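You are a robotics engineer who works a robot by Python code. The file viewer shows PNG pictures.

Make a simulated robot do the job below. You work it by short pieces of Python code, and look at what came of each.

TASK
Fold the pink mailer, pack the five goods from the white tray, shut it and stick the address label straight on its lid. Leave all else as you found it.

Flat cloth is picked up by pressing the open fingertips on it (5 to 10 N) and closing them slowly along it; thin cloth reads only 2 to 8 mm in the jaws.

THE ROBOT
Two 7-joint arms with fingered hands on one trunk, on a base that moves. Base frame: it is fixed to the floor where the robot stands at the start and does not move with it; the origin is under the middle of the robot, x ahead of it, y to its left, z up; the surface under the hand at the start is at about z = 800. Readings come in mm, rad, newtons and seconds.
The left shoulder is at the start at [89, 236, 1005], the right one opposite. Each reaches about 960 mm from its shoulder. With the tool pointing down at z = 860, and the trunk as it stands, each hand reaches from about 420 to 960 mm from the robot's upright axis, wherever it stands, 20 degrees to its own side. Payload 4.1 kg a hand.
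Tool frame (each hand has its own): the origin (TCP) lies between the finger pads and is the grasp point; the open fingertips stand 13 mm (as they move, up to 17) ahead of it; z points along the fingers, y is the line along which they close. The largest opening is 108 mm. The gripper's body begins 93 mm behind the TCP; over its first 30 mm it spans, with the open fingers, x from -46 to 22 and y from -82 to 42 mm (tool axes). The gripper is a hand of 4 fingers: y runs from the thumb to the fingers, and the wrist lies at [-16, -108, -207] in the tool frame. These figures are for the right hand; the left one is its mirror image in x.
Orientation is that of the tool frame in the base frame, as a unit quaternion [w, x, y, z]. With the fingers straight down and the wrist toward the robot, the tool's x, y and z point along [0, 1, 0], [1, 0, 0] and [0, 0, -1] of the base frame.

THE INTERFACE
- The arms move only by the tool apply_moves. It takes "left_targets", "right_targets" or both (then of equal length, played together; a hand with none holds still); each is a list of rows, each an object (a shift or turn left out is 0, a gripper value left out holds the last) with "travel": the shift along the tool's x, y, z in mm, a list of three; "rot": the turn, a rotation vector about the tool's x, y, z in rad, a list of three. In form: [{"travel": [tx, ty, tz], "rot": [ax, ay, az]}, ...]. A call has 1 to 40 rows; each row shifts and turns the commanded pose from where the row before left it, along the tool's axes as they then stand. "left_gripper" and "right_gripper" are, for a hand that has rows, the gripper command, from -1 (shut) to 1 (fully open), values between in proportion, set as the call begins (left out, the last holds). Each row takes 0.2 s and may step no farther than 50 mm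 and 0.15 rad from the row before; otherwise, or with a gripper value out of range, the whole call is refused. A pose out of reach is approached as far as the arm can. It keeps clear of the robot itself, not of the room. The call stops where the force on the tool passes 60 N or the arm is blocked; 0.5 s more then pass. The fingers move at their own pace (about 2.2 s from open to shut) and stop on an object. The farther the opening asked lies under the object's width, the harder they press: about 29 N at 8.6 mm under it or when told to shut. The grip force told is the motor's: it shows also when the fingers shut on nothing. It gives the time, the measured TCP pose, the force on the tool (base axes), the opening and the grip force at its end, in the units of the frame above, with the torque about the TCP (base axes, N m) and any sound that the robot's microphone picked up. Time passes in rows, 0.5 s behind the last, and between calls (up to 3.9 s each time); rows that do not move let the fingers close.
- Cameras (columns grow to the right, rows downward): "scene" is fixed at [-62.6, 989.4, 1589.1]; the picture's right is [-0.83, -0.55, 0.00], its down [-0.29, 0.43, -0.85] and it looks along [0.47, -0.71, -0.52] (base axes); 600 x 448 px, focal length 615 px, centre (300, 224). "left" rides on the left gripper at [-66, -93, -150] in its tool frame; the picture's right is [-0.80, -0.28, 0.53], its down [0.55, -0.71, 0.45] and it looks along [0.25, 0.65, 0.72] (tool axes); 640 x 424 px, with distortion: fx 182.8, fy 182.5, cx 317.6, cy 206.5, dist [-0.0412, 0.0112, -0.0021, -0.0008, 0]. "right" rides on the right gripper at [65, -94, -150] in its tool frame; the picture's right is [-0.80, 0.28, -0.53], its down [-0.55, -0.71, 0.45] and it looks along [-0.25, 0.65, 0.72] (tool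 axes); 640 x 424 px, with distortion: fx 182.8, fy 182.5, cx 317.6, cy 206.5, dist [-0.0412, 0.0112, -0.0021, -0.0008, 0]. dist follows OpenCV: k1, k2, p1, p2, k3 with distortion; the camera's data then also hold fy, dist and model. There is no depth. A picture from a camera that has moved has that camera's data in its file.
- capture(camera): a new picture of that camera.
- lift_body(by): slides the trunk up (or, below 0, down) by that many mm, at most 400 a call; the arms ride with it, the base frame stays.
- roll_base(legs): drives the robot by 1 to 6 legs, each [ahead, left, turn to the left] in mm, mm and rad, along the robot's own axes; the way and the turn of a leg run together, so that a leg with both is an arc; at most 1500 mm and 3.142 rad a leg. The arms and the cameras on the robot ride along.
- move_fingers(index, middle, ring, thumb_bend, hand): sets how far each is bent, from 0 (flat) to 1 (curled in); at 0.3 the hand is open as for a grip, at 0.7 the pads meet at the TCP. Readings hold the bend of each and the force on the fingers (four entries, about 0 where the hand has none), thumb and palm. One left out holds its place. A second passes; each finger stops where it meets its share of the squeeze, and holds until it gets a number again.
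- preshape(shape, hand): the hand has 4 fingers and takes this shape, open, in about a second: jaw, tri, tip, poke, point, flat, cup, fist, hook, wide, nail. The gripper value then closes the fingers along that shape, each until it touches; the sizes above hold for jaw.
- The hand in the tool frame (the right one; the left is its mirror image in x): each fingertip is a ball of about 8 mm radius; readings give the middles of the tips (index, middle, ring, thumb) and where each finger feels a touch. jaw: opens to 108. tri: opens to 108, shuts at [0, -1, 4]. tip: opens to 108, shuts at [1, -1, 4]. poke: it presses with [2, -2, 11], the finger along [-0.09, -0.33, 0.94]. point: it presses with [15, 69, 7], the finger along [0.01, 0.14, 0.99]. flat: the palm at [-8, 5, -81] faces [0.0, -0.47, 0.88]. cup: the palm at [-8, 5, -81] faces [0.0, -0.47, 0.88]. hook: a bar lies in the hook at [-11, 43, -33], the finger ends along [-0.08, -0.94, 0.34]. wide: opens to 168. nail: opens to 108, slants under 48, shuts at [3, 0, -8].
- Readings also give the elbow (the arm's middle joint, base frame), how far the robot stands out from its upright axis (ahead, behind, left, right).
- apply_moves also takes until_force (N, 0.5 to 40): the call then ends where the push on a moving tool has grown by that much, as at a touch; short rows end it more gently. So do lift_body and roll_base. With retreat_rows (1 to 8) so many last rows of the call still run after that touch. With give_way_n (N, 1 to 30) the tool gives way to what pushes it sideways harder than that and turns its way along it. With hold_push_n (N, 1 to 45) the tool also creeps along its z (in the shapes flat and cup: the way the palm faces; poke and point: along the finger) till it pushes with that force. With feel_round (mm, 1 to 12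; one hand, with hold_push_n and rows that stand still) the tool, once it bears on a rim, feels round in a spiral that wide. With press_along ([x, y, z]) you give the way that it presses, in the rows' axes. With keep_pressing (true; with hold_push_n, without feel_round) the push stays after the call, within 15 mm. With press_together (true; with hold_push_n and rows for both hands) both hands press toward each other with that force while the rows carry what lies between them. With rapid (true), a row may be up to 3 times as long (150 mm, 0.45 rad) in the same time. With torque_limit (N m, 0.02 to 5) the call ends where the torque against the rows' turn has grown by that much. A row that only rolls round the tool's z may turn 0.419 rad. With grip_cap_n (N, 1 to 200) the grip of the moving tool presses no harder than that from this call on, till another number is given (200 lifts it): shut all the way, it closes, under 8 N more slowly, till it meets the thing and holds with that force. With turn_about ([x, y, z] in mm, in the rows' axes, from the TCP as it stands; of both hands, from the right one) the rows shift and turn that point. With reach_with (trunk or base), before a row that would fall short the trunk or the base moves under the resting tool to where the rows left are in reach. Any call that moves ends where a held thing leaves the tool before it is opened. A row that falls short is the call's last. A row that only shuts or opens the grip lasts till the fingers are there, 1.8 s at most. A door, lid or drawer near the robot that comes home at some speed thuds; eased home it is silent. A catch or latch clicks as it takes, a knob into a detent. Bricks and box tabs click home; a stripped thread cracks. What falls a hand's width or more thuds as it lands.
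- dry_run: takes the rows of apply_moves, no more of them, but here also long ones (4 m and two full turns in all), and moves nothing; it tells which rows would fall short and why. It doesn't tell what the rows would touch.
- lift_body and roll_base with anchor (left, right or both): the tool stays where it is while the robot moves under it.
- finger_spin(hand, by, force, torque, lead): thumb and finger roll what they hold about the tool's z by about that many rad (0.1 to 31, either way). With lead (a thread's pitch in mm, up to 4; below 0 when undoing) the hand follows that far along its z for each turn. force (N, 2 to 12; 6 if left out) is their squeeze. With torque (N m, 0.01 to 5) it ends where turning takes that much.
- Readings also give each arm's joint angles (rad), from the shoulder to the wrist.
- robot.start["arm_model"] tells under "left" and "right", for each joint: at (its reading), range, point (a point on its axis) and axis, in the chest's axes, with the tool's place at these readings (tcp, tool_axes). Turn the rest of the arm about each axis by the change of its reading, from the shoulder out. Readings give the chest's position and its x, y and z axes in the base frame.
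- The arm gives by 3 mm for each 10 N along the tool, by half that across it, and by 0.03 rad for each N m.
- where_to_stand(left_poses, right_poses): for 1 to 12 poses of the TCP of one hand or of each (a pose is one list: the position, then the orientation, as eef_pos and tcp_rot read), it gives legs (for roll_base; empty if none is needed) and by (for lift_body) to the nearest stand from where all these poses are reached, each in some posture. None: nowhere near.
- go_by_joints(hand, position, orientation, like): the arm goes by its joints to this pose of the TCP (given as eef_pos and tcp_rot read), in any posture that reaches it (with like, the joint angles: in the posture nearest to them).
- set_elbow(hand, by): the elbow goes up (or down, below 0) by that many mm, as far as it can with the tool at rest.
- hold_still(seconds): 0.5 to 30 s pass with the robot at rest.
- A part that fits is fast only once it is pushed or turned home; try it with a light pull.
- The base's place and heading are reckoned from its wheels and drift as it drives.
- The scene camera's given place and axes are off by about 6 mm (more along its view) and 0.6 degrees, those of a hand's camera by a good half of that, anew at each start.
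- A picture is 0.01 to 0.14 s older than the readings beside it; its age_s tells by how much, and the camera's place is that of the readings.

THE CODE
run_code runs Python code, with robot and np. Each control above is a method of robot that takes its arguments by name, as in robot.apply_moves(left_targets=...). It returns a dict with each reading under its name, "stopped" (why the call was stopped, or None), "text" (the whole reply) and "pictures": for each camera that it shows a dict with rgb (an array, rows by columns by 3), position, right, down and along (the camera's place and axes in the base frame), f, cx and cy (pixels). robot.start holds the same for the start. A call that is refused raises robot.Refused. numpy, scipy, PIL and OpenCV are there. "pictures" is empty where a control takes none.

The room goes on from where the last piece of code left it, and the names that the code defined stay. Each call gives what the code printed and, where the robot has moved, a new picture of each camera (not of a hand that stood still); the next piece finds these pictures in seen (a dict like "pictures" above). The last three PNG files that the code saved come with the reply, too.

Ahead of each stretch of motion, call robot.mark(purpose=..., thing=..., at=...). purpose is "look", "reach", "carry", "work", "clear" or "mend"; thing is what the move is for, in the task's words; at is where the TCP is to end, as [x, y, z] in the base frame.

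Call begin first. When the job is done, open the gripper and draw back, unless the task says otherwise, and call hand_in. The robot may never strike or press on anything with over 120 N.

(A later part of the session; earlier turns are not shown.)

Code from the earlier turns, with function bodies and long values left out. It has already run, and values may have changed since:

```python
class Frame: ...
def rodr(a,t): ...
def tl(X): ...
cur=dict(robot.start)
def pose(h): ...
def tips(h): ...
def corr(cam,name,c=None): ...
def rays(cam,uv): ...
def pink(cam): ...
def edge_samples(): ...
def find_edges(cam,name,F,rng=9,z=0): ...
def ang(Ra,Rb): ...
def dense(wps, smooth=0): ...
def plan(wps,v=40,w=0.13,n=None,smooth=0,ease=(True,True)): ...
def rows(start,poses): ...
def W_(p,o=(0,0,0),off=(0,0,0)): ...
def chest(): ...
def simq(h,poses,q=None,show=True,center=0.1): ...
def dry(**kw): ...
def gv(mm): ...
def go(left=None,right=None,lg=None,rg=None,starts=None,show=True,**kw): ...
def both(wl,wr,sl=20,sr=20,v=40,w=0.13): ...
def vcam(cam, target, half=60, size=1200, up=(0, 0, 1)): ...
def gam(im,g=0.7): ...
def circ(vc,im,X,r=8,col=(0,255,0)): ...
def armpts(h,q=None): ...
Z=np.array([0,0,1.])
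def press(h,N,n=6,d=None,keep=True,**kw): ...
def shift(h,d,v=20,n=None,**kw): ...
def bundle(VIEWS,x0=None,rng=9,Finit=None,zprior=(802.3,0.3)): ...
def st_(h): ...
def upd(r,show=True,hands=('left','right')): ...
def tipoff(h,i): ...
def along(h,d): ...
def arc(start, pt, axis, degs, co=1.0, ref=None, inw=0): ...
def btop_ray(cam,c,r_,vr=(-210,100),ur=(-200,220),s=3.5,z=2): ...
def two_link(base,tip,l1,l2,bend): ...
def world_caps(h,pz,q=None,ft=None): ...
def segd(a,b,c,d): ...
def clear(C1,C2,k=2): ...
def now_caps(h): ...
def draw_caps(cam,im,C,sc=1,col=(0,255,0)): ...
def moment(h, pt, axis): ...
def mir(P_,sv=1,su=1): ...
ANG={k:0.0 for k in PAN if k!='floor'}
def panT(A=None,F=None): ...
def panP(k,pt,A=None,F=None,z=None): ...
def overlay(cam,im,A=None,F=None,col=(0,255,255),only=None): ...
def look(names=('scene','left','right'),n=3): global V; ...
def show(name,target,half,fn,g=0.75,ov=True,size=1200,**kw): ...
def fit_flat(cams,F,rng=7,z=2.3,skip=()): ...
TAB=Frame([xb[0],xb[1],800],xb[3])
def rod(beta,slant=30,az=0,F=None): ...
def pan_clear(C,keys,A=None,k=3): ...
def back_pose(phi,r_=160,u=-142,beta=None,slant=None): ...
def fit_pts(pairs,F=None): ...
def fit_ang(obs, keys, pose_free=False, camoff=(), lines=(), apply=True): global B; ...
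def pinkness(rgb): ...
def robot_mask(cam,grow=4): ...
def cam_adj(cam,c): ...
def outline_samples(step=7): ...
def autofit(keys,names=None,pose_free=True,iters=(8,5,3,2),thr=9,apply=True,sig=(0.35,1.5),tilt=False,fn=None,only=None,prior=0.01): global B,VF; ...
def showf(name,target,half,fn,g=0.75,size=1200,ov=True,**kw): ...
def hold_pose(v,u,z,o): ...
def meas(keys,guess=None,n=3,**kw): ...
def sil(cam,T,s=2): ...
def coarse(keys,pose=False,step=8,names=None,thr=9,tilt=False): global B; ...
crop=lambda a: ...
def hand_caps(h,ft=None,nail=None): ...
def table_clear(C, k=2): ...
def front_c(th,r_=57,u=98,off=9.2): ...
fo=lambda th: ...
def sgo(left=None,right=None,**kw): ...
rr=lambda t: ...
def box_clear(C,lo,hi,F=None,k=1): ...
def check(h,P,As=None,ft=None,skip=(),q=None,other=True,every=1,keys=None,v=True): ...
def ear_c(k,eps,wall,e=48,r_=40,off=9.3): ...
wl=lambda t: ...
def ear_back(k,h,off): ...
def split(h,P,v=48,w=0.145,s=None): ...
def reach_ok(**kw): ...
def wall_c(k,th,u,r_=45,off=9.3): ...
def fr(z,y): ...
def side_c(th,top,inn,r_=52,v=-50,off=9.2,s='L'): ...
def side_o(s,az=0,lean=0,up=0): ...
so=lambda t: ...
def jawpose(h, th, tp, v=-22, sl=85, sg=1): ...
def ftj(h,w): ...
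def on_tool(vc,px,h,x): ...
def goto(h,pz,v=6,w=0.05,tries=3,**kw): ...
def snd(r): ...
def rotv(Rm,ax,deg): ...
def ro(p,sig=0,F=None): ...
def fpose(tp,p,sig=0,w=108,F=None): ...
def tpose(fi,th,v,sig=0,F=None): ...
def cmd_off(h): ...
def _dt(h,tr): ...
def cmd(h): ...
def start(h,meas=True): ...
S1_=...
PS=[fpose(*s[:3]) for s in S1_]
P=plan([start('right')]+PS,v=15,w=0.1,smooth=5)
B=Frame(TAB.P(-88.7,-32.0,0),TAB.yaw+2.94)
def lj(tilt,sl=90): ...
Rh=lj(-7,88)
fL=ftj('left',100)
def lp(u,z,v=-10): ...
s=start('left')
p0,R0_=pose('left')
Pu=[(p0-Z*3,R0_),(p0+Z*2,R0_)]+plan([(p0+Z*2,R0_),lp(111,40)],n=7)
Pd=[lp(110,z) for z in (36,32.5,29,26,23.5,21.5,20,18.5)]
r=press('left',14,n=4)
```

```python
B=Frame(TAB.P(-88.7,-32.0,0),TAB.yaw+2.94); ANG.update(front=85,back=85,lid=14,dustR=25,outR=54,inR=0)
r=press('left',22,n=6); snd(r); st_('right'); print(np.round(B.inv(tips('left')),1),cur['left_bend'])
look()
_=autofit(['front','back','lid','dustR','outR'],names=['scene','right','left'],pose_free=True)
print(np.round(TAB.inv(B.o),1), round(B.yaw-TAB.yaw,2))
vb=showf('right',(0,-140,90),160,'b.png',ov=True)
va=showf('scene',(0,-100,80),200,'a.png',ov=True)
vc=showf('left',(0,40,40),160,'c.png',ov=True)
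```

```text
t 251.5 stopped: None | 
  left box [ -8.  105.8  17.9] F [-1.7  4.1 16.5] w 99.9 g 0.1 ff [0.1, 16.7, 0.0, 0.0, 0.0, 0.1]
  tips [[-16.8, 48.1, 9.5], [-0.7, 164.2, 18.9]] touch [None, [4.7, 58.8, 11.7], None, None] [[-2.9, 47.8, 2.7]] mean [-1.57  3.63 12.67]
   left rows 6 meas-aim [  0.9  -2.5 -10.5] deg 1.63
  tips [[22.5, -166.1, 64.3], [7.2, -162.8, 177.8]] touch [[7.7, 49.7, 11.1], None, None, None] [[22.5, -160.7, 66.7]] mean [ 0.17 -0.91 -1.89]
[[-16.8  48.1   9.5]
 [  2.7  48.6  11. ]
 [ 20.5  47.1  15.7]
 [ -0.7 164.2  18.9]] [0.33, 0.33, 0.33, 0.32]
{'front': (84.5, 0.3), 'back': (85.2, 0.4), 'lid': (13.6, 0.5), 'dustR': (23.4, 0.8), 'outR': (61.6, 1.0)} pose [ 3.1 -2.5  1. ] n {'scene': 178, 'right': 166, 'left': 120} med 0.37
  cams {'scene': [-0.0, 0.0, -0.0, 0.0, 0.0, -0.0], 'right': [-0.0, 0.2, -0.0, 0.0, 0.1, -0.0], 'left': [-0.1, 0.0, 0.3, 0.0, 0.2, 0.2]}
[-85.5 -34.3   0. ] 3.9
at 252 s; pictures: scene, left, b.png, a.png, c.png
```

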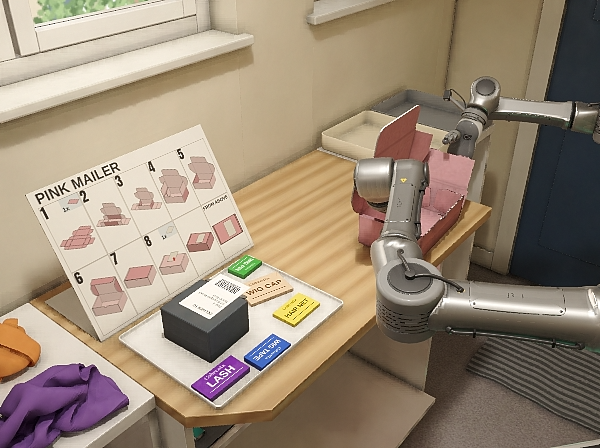

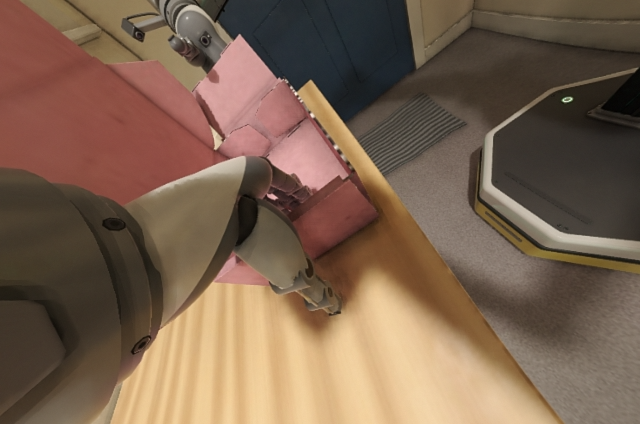

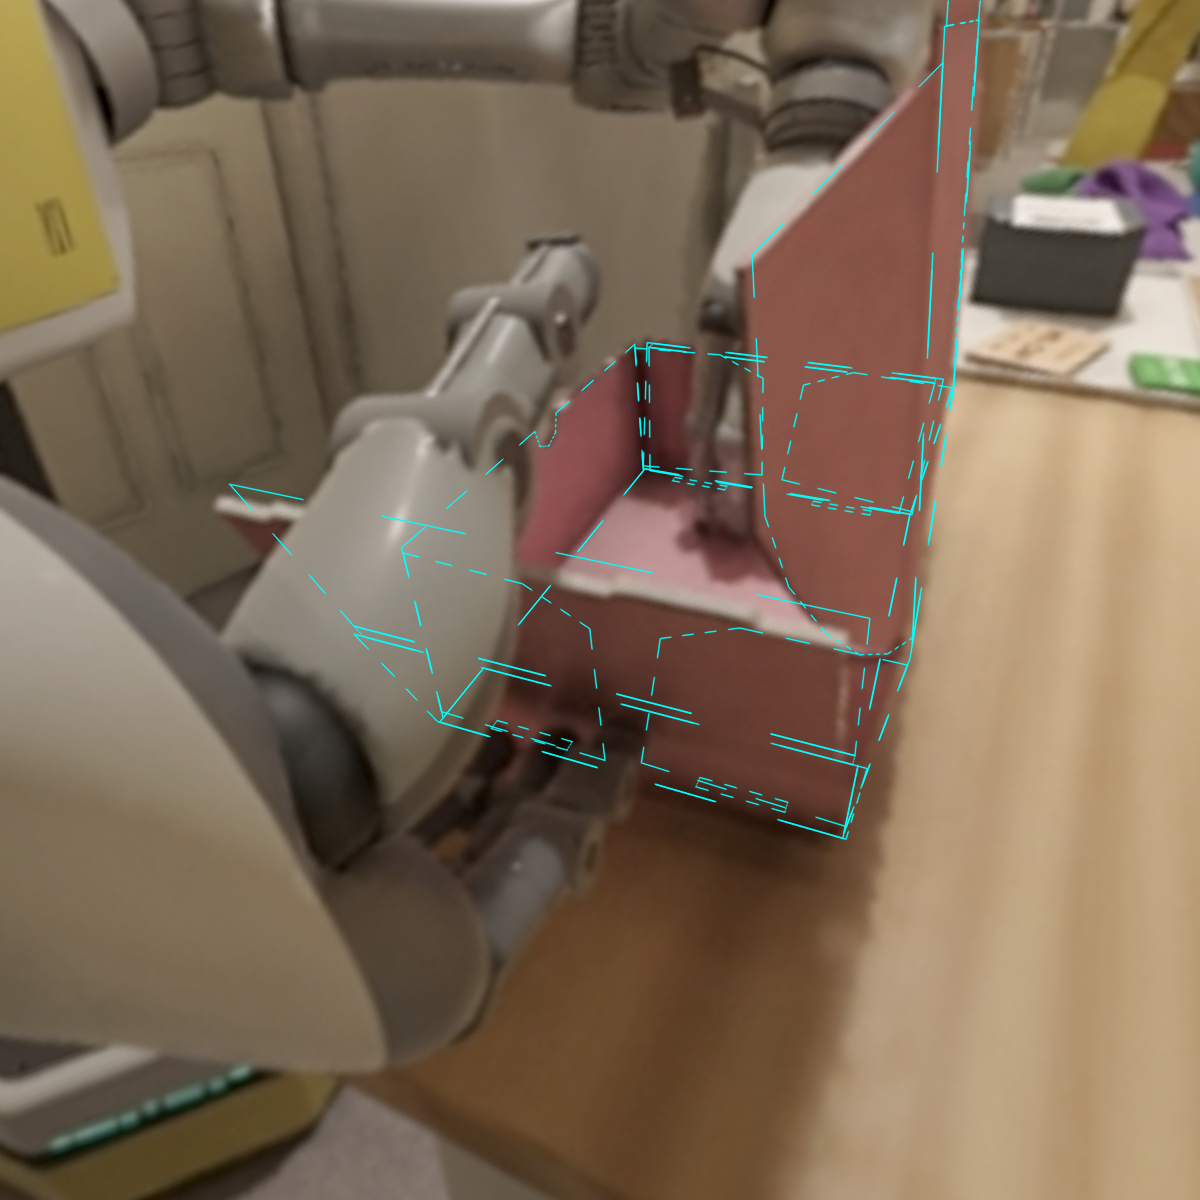

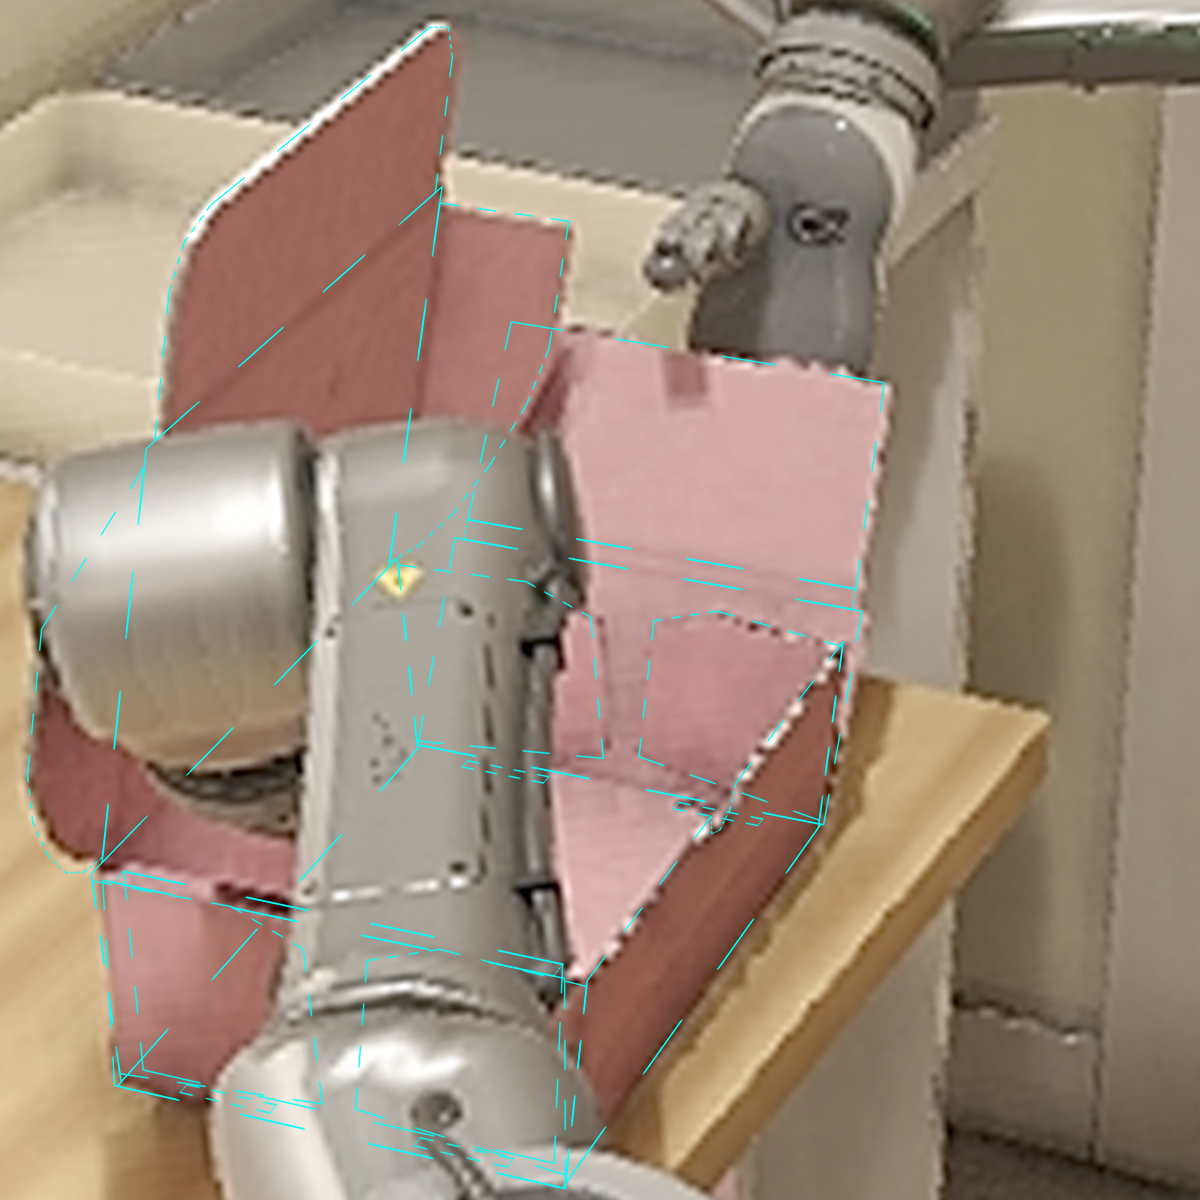

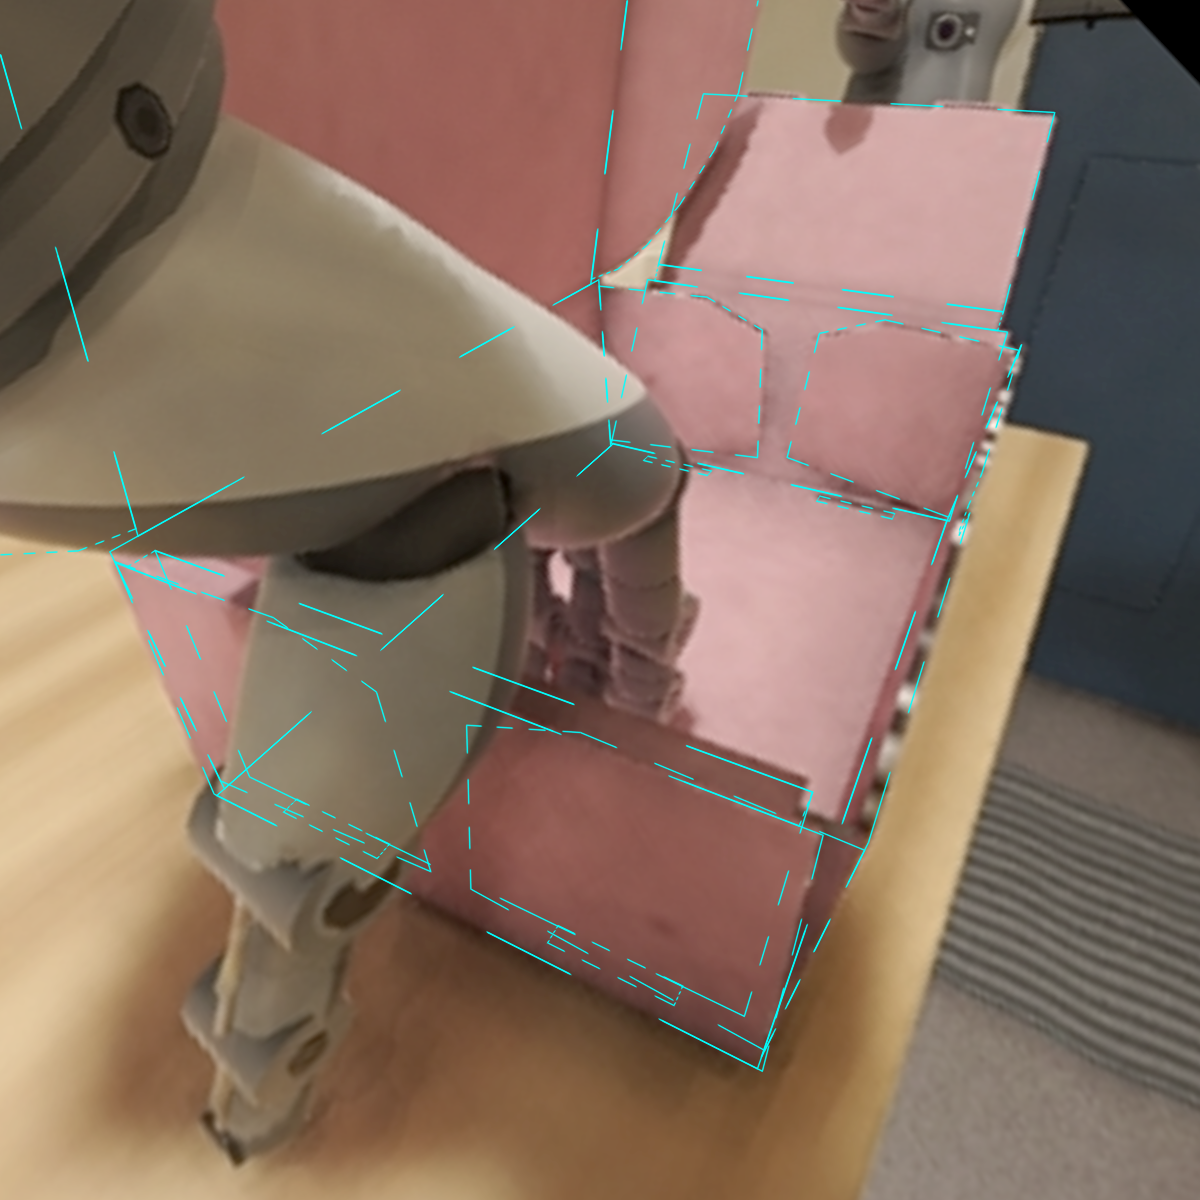

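```python
print(np.round(B.inv(tips('right')),1))
S2_=[((0,-160,57),12,0,60),((20,-158,57),12,8,61),((41,-152,57),11,15,65),((41,-138,57),6,15,78),((41,-125.5,56),1,15,90)]
PS=[fpose(*s[:3]) for s in S2_]
for s,p_ in zip(S2_,PS): print(s,np.round(B.inv(p_[0]+p_[1]@ftj('right',108)[3]),1))
P=plan([start('right')]+PS,v=14,w=0.08,smooth=4); print(len(P))
robot.mark(purpose='work',thing='pink mailer: raise the right side wall past the dust flap',at=[float(a) for a in PS[-1][0]])
r=sgo(right=P); snd(r); st_('left')
look()
ANG.update(outR=90,lid=0,dustR=8,eFR=90,eBR=90)
coarse(['lid','dustR'],names=['scene','right','left'])
_=autofit(['front','back','lid','dustR','outR'],names=['scene','right','left'],pose_free=True)
print(np.round(TAB.inv(B.o),1), round(B.yaw-TAB.yaw,2))
vb=showf('right',(40,-120,110),160,'b.png',ov=True)
va=showf('scene',(0,-100,100),200,'a.png',ov=True)
vc=showf('left',(20,-100,100),160,'c.png',ov=True)
```

```text
[[  16.7 -164.    64.3]
 [  -1.  -164.2   56.1]
 [ -18.3 -169.6   55.2]
 [   1.4 -160.3  177.8]]
((0, -160, 57), 12, 0, 60) [   3.  -136.2  178.7]
((20, -158, 57), 12, 8, 61) [  39.9 -134.2  177.1]
((41, -152, 57), 11, 15, 65) [  75.5 -130.3  174.2]
((41, -138, 57), 6, 15, 78) [  75.9 -127.   175.5]
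((41, -125.5, 56), 1, 15, 90) [  76.  -125.3  175. ]
10
t 254.0 stopped: None | 
  right box [  66.7 -131.2  113.4] F [-1.7 -5.2  0.7] w 102.9 g 0.1 ff [0.1, 5.0, 0.1, 0.1, 0.9, 0.1]
  tips [[60.4, -125.8, 58.2], [75.6, -128.0, 173.2]] touch [None, [-13.6, 63.7, 13.1], None, [6.5, -56.1, -35.5]] [[37.0, -119.5, 55.1], [87.8, -165.4, 166.6]] mean [0. 0. 0.]
   right rows 10 meas-aim [-0.  -2.7  0. ] deg 0.31
  tips [[-17.3, 51.5, 10.7], [0.3, 167.5, 18.6]] touch [None, [4.4, 60.0, 12.3], None, None] [[-3.7, 49.7, 3.3]] mean [0. 0. 0.]
coarse [ 4.  -8.5]
{'front': (85.4, 0.3), 'back': (84.0, 0.6), 'lid': (7.2, 0.8), 'dustR': (-3.5, 1.5), 'outR': (91.4, 1.0)} pose [ 2.  -3.5  1.2] n {'scene': 177, 'right': 152, 'left': 98} med 0.4
  cams {'scene': [-0.0, 0.1, -0.0, 0.1, 0.0, 0.0], 'right': [-0.3, 0.2, 0.0, 0.2, 0.5, -0.1], 'left': [0.1, -0.1, 0.2, -0.6, 0.3, -0.2]}
[-83.2 -37.6   0. ] 5.13
at 254 s; pictures: scene, right, b.png, a.png, c.png
```

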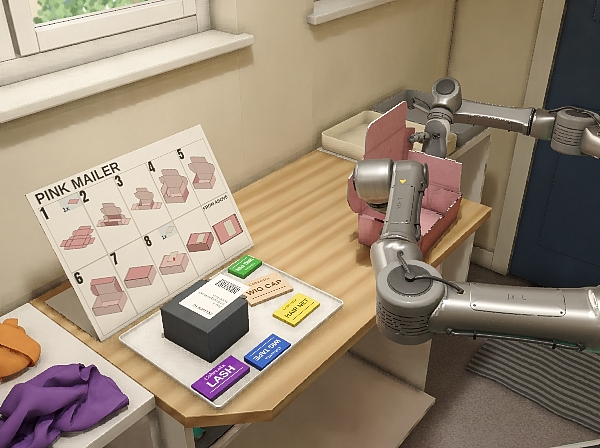

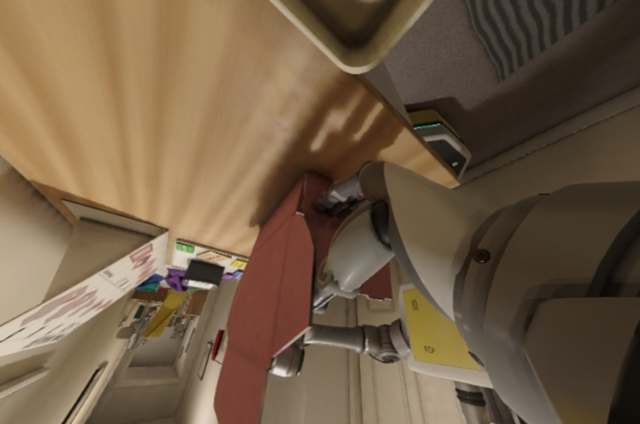

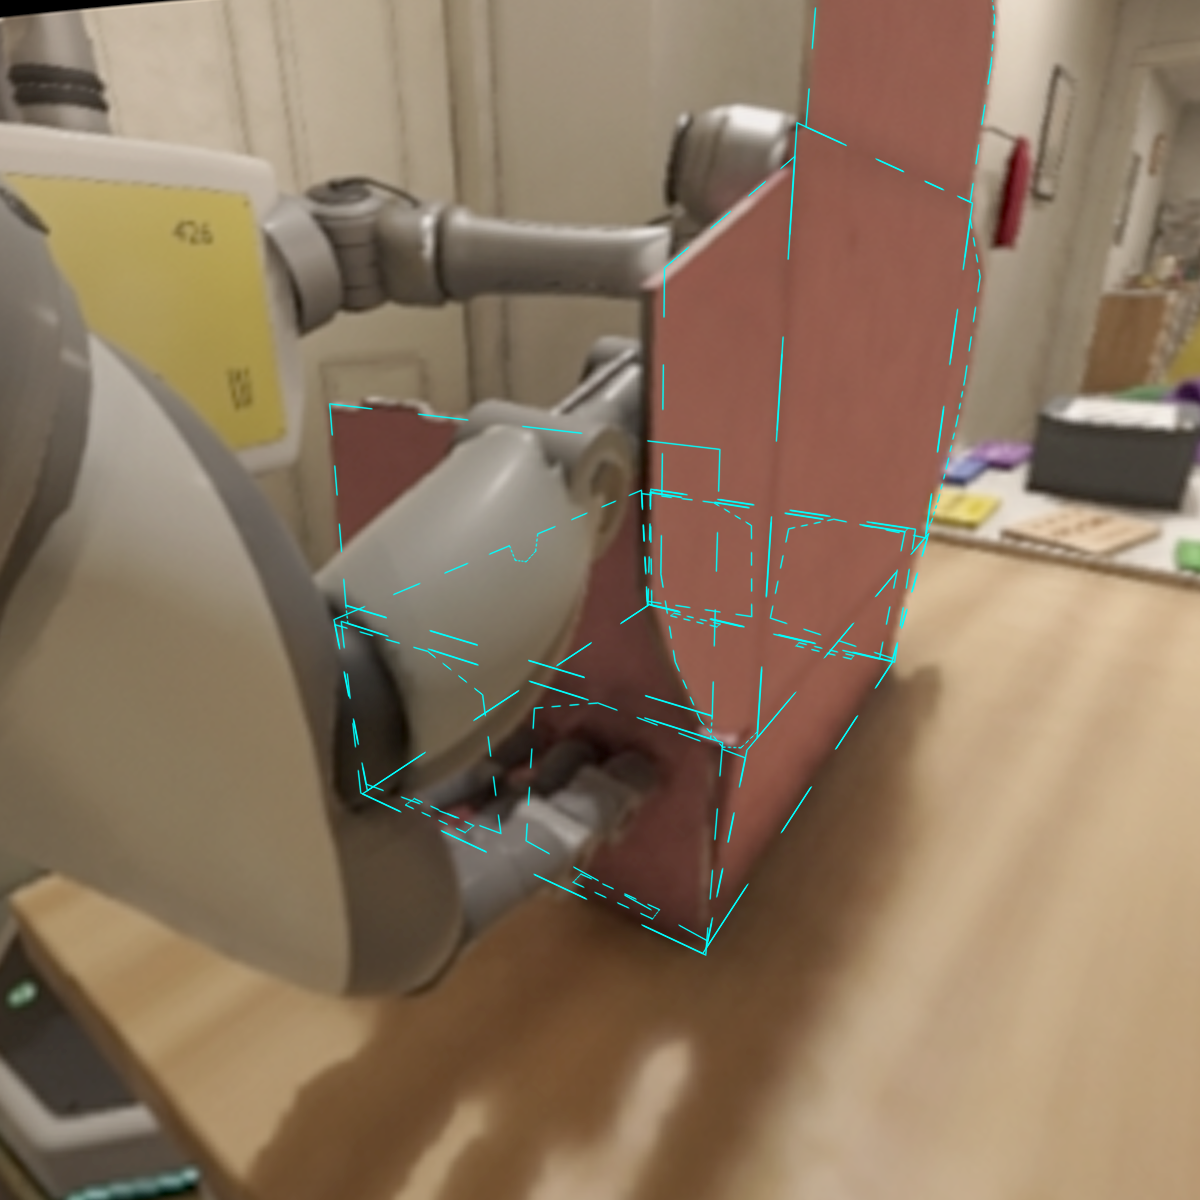

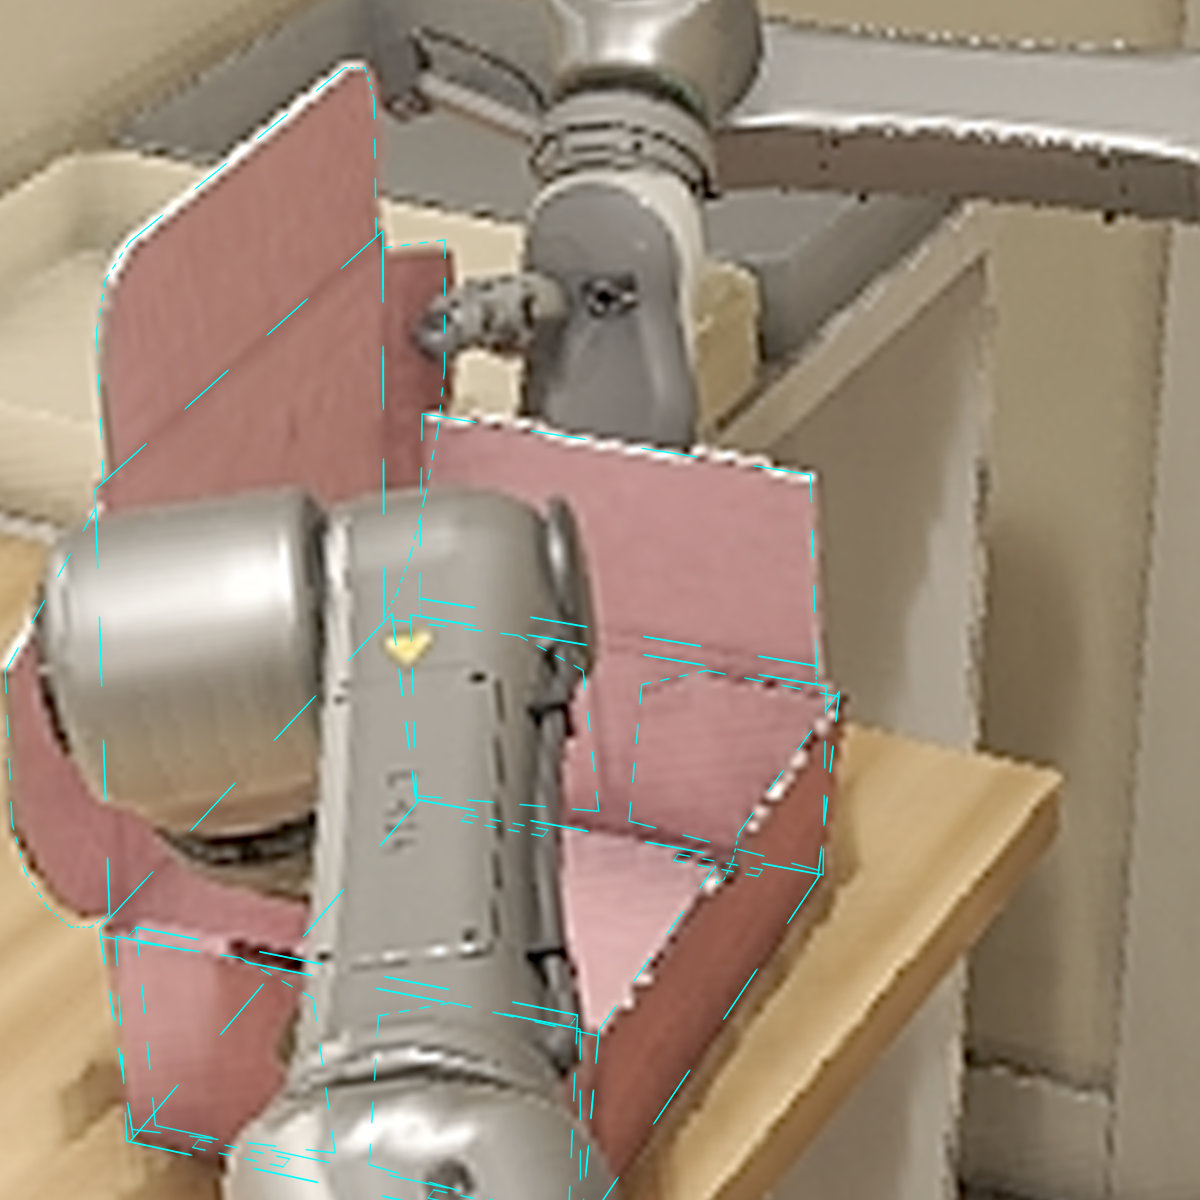

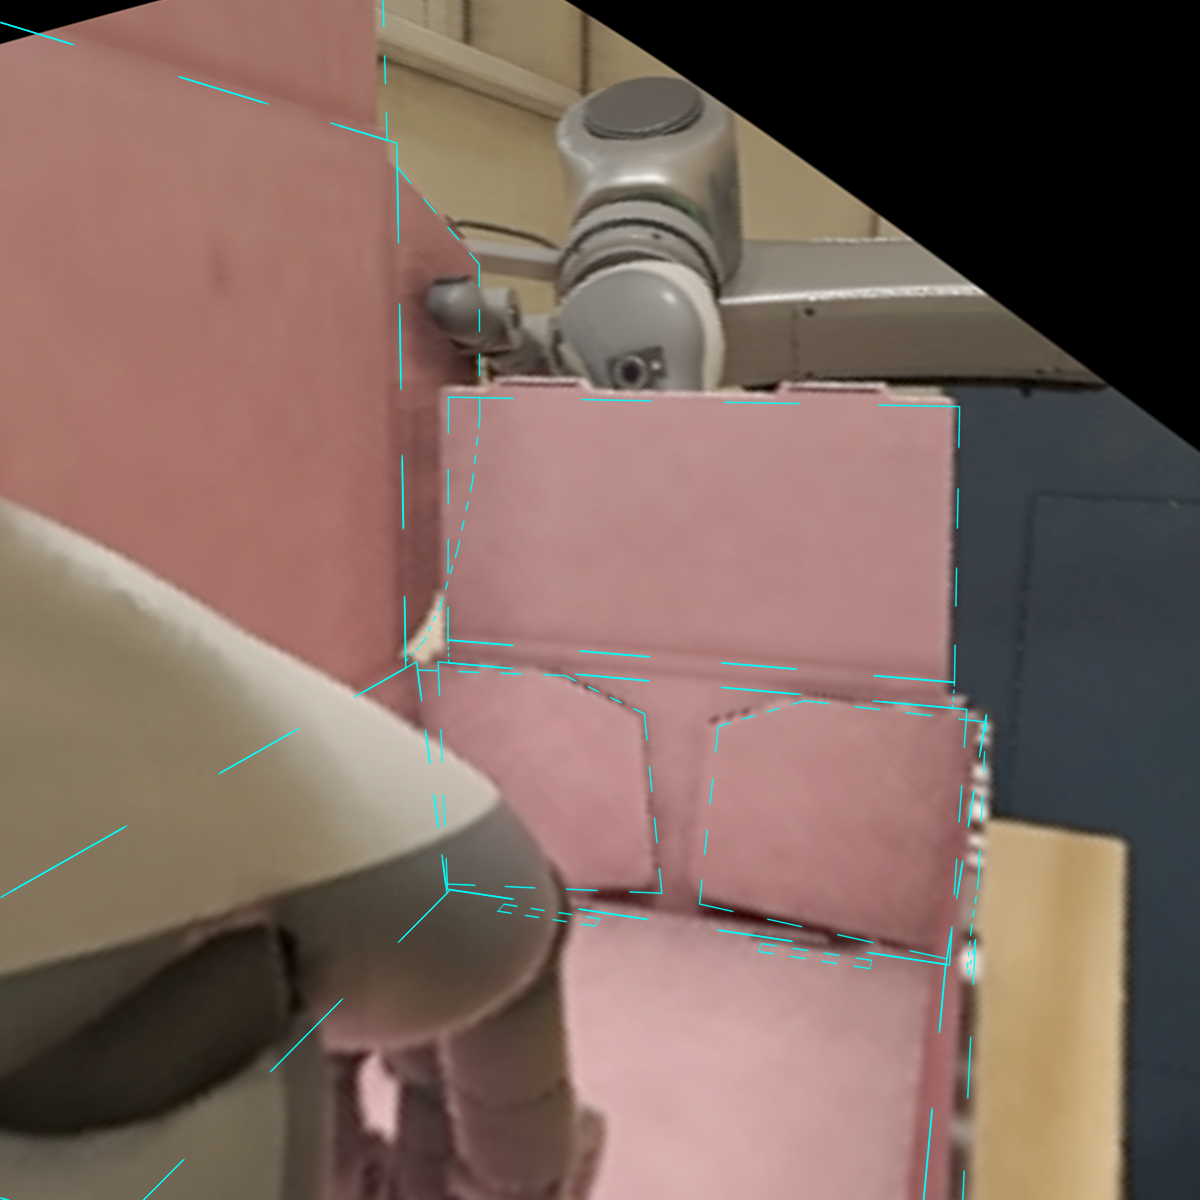

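```python
print(np.round(B.inv(tips('right')),1))
ANG.update(outR=90,lid=12,dustR=15,back=85)
W1=[fpose((36,-126.5,50),-3,12,92),fpose((12,-126.5,50),-3,0,70)]
R3=[((-126,50),(-127,126),0,-8),((-126,50),(-107.5,124),22,-9),((-126,50),(-89.5,117),45,-10),((-126,50),(-74,105.5),68,-11),((-126,50),(-61,88),92,-12)]
PK=[tpose(a,b,-14,sg) for a,b,_,sg in R3]; print([round(x[1]) for x in PK])
q,w=check('right',[x[0] for x in PK],[dict(topR=a/2,inR=a/2) for _,_,a,_ in R3],ft=np.array([ftj('right',x[1]) for x in PK]),skip=[(n,k) for n in('idx3','mid3','ring3') for k in('outR','eFR','eBR')])
R4=[((-126,47),(-66,63),120,-12),((-126,42),(-79,43),150,-13),((-124,18),(-101,18),180,-13)]
PK2=[tpose(a,b,-14,sg) for a,b,_,sg in R4]; print([round(x[1]) for x in PK2])
q,w=check('right',[x[0] for x in PK2],[dict(topR=a/2,inR=a/2) for _,_,a,_ in R4],ft=np.array([ftj('right',x[1]) for x in PK2]),q=q,skip=[(n,k) for n in('idx3','mid3','ring3') for k in('outR','eFR','eBR')])
s=start('right')
P=plan([s]+W1+[PK[0][0]],v=22,w=0.1,ease=(False,False))+plan([x[0] for x in PK],v=12,w=0.11,smooth=0,ease=(False,True)); print(len(P),reach_ok(right=P+[x[0] for x in PK2]))
```

```text
[[  55.7 -123.6   58.2]
 [  35.9 -126.2   56.1]
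 [  19.6 -129.5   60.7]
 [  70.9 -126.1  173.2]]
[60, 60, 60, 60, 59]
0 e0 m0.82 [ 1.4 -0.8  1.2 -1.5] [(1, 'th3', 'inR'), (14, 'idx3', 'topR'), (16, 'idx2', 'outR')] [(23, 'ring1', 'table')] [(157, 'idx3', 'ring2')]
1 e0 m0.82 [ 1.5 -1.   1.2 -1.3] [(-1, 'th3', 'inR'), (14, 'idx3', 'topR'), (17, 'mid3', 'topR')] [(31, 'ring2', 'table')] [(156, 'idx3', 'ring2')]
2 e0 m0.76 [ 1.5 -1.2  1.2 -1.1] [(-1, 'th3', 'inR'), (14, 'idx3', 'topR'), (17, 'mid3', 'topR')] [(37, 'ring2', 'table')] [(138, 'th3', 'ring1')]
3 e0 m0.65 [ 1.6 -1.4  1.4 -0.9] [(-1, 'th3', 'inR'), (14, 'idx3', 'topR'), (17, 'mid3', 'topR')] [(41, 'ring3', 'table')] [(120, 'th3', 'ring1')]
4 e0 m0.50 [ 1.6 -1.6  1.5 -0.7] [(1, 'th3', 'inR'), (14, 'idx3', 'topR'), (17, 'mid3', 'topR')] [(42, 'mid3', 'table')] [(103, 'th3', 'mid1')]
[46, 31, 6]
0 e0 m0.37 [ 1.6 -1.6  1.6 -0.6] [(0, 'th3', 'inR'), (16, 'idx2', 'outR'), (16, 'idx3', 'topR')] [(39, 'mid3', 'table')] [(101, 'th3', 'ring2')]
1 e0 m0.30 [ 1.5 -1.7  1.7 -0.5] [(1, 'th3', 'inR'), (13, 'mid2', 'outR'), (14, 'idx2', 'outR')] [(34, 'mid3', 'table')] [(93, 'flange', 'palm')]
2 e0 m0.34 [ 1.5 -1.7  1.7 -0.5] [(-2, 'th3', 'inR'), (3, 'th1', 'inR'), (3, 'th1', 'topR')] [(10, 'mid3', 'table')] [(79, 'wrist', 'palm')]
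16 True
at 254 s; pictures: scene
```

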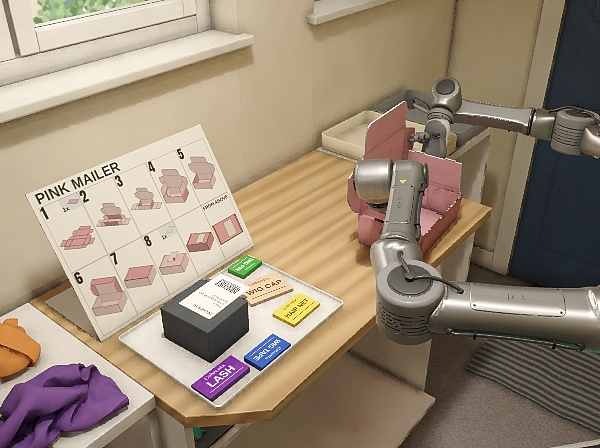

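```python
robot.mark(purpose='work',thing='pink mailer: right inner wall',at=[float(a) for a in PK[-1][0][0]])
Pa=plan([s,fpose((34,-127,55),-3,11),fpose((-14,-127,48),-3,-7)],v=20,w=0.11,ease=(False,True))
r=sgo(right=Pa); snd(r)
if r['stopped']: r=goto('right',Pa[-1],v=20,w=0.11)
Pb=plan([Pa[-1],PK[0][0]],n=5,ease=(False,False))+plan([x[0] for x in PK],v=12,w=0.11,ease=(False,True))
r=sgo(right=Pb,lg=None,rg=60); snd(r); st_('left'); print(np.round(B.inv(tips('right')),1))
look()
ANG.update(outR=91,topR=45,inR=45)
_=autofit(['front','back','lid','dustR','outR'],names=['scene','right','left'],pose_free=True)
print(np.round(TAB.inv(B.o),1), round(B.yaw-TAB.yaw,2))
vb=showf('right',(0,-100,70),140,'b.png',ov=True)
va=showf('scene',(0,-80,100),200,'a.png',ov=True)
vc=showf('left',(0,-100,60),120,'c.png',ov=True,g=0.6)
```

```text
t 255.7 stopped: None | 
  right box [ -12.4 -136.1  112.1] F [ 1.1 -2.5 -0.1] w 106.0 g 0.1 ff [0.1, 1.5, 0.1, 0.0, 0.0, 0.0]
  tips [[3.4, -128.3, 57.5], [-27.7, -137.3, 171.2]] touch [None, [-7.9, 64.8, 12.7], None, None] [[-12.1, -120.1, 47.5]] mean [0. 0. 0.]
   right rows 6 meas-aim [-0.8 -1.8  1.6] deg 0.3
t 259.4 stopped: None | 
  right box [-10.1 -94.9  73.8] F [-0.4 -0.9  1. ] w 58.7 g 0.1 ff [0.1, 0.0, 0.0, 0.1, 1.8, 0.0]
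  tips [[3.0, -126.4, 54.6], [-15.9, -62.1, 87.9]] touch [None, None, None, [-8.4, -36.7, 11.2]] [[-19.9, -57.4, 80.0]] mean [0. 0. 0.]
   right rows 16 meas-aim [-1.4  0.1  0.4] deg 0.21
  tips [[-17.7, 55.4, 10.5], [1.9, 171.1, 18.4]] touch [None, [5.6, 60.3, 11.4], None, None] [[-3.0, 53.1, 4.1]] mean [0. 0. 0.]
[[   3.  -126.4   54.6]
 [ -15.7 -126.3   49.7]
 [ -33.1 -127.8   49.6]
 [ -15.9  -62.1   87.9]]
{'front': (84.5, 0.4), 'back': (84.7, 0.6), 'lid': (10.2, 0.8), 'dustR': (9.2, 0.6), 'outR': (89.7, 0.6)} pose [ 1.  -0.7  0.3] n {'scene': 169, 'right': 46, 'left': 128} med 0.31
  cams {'scene': [0.0, 0.1, -0.1, 0.1, -0.0, 0.0], 'right': [-0.1, -0.1, 0.1, -0.6, 0.7, -0.9], 'left': [0.1, 0.1, 0.2, -0.2, -0.6, 0.6]}
[-82.1 -38.2   0. ] 5.46
at 259 s; pictures: scene, right, b.png, a.png, c.png
```

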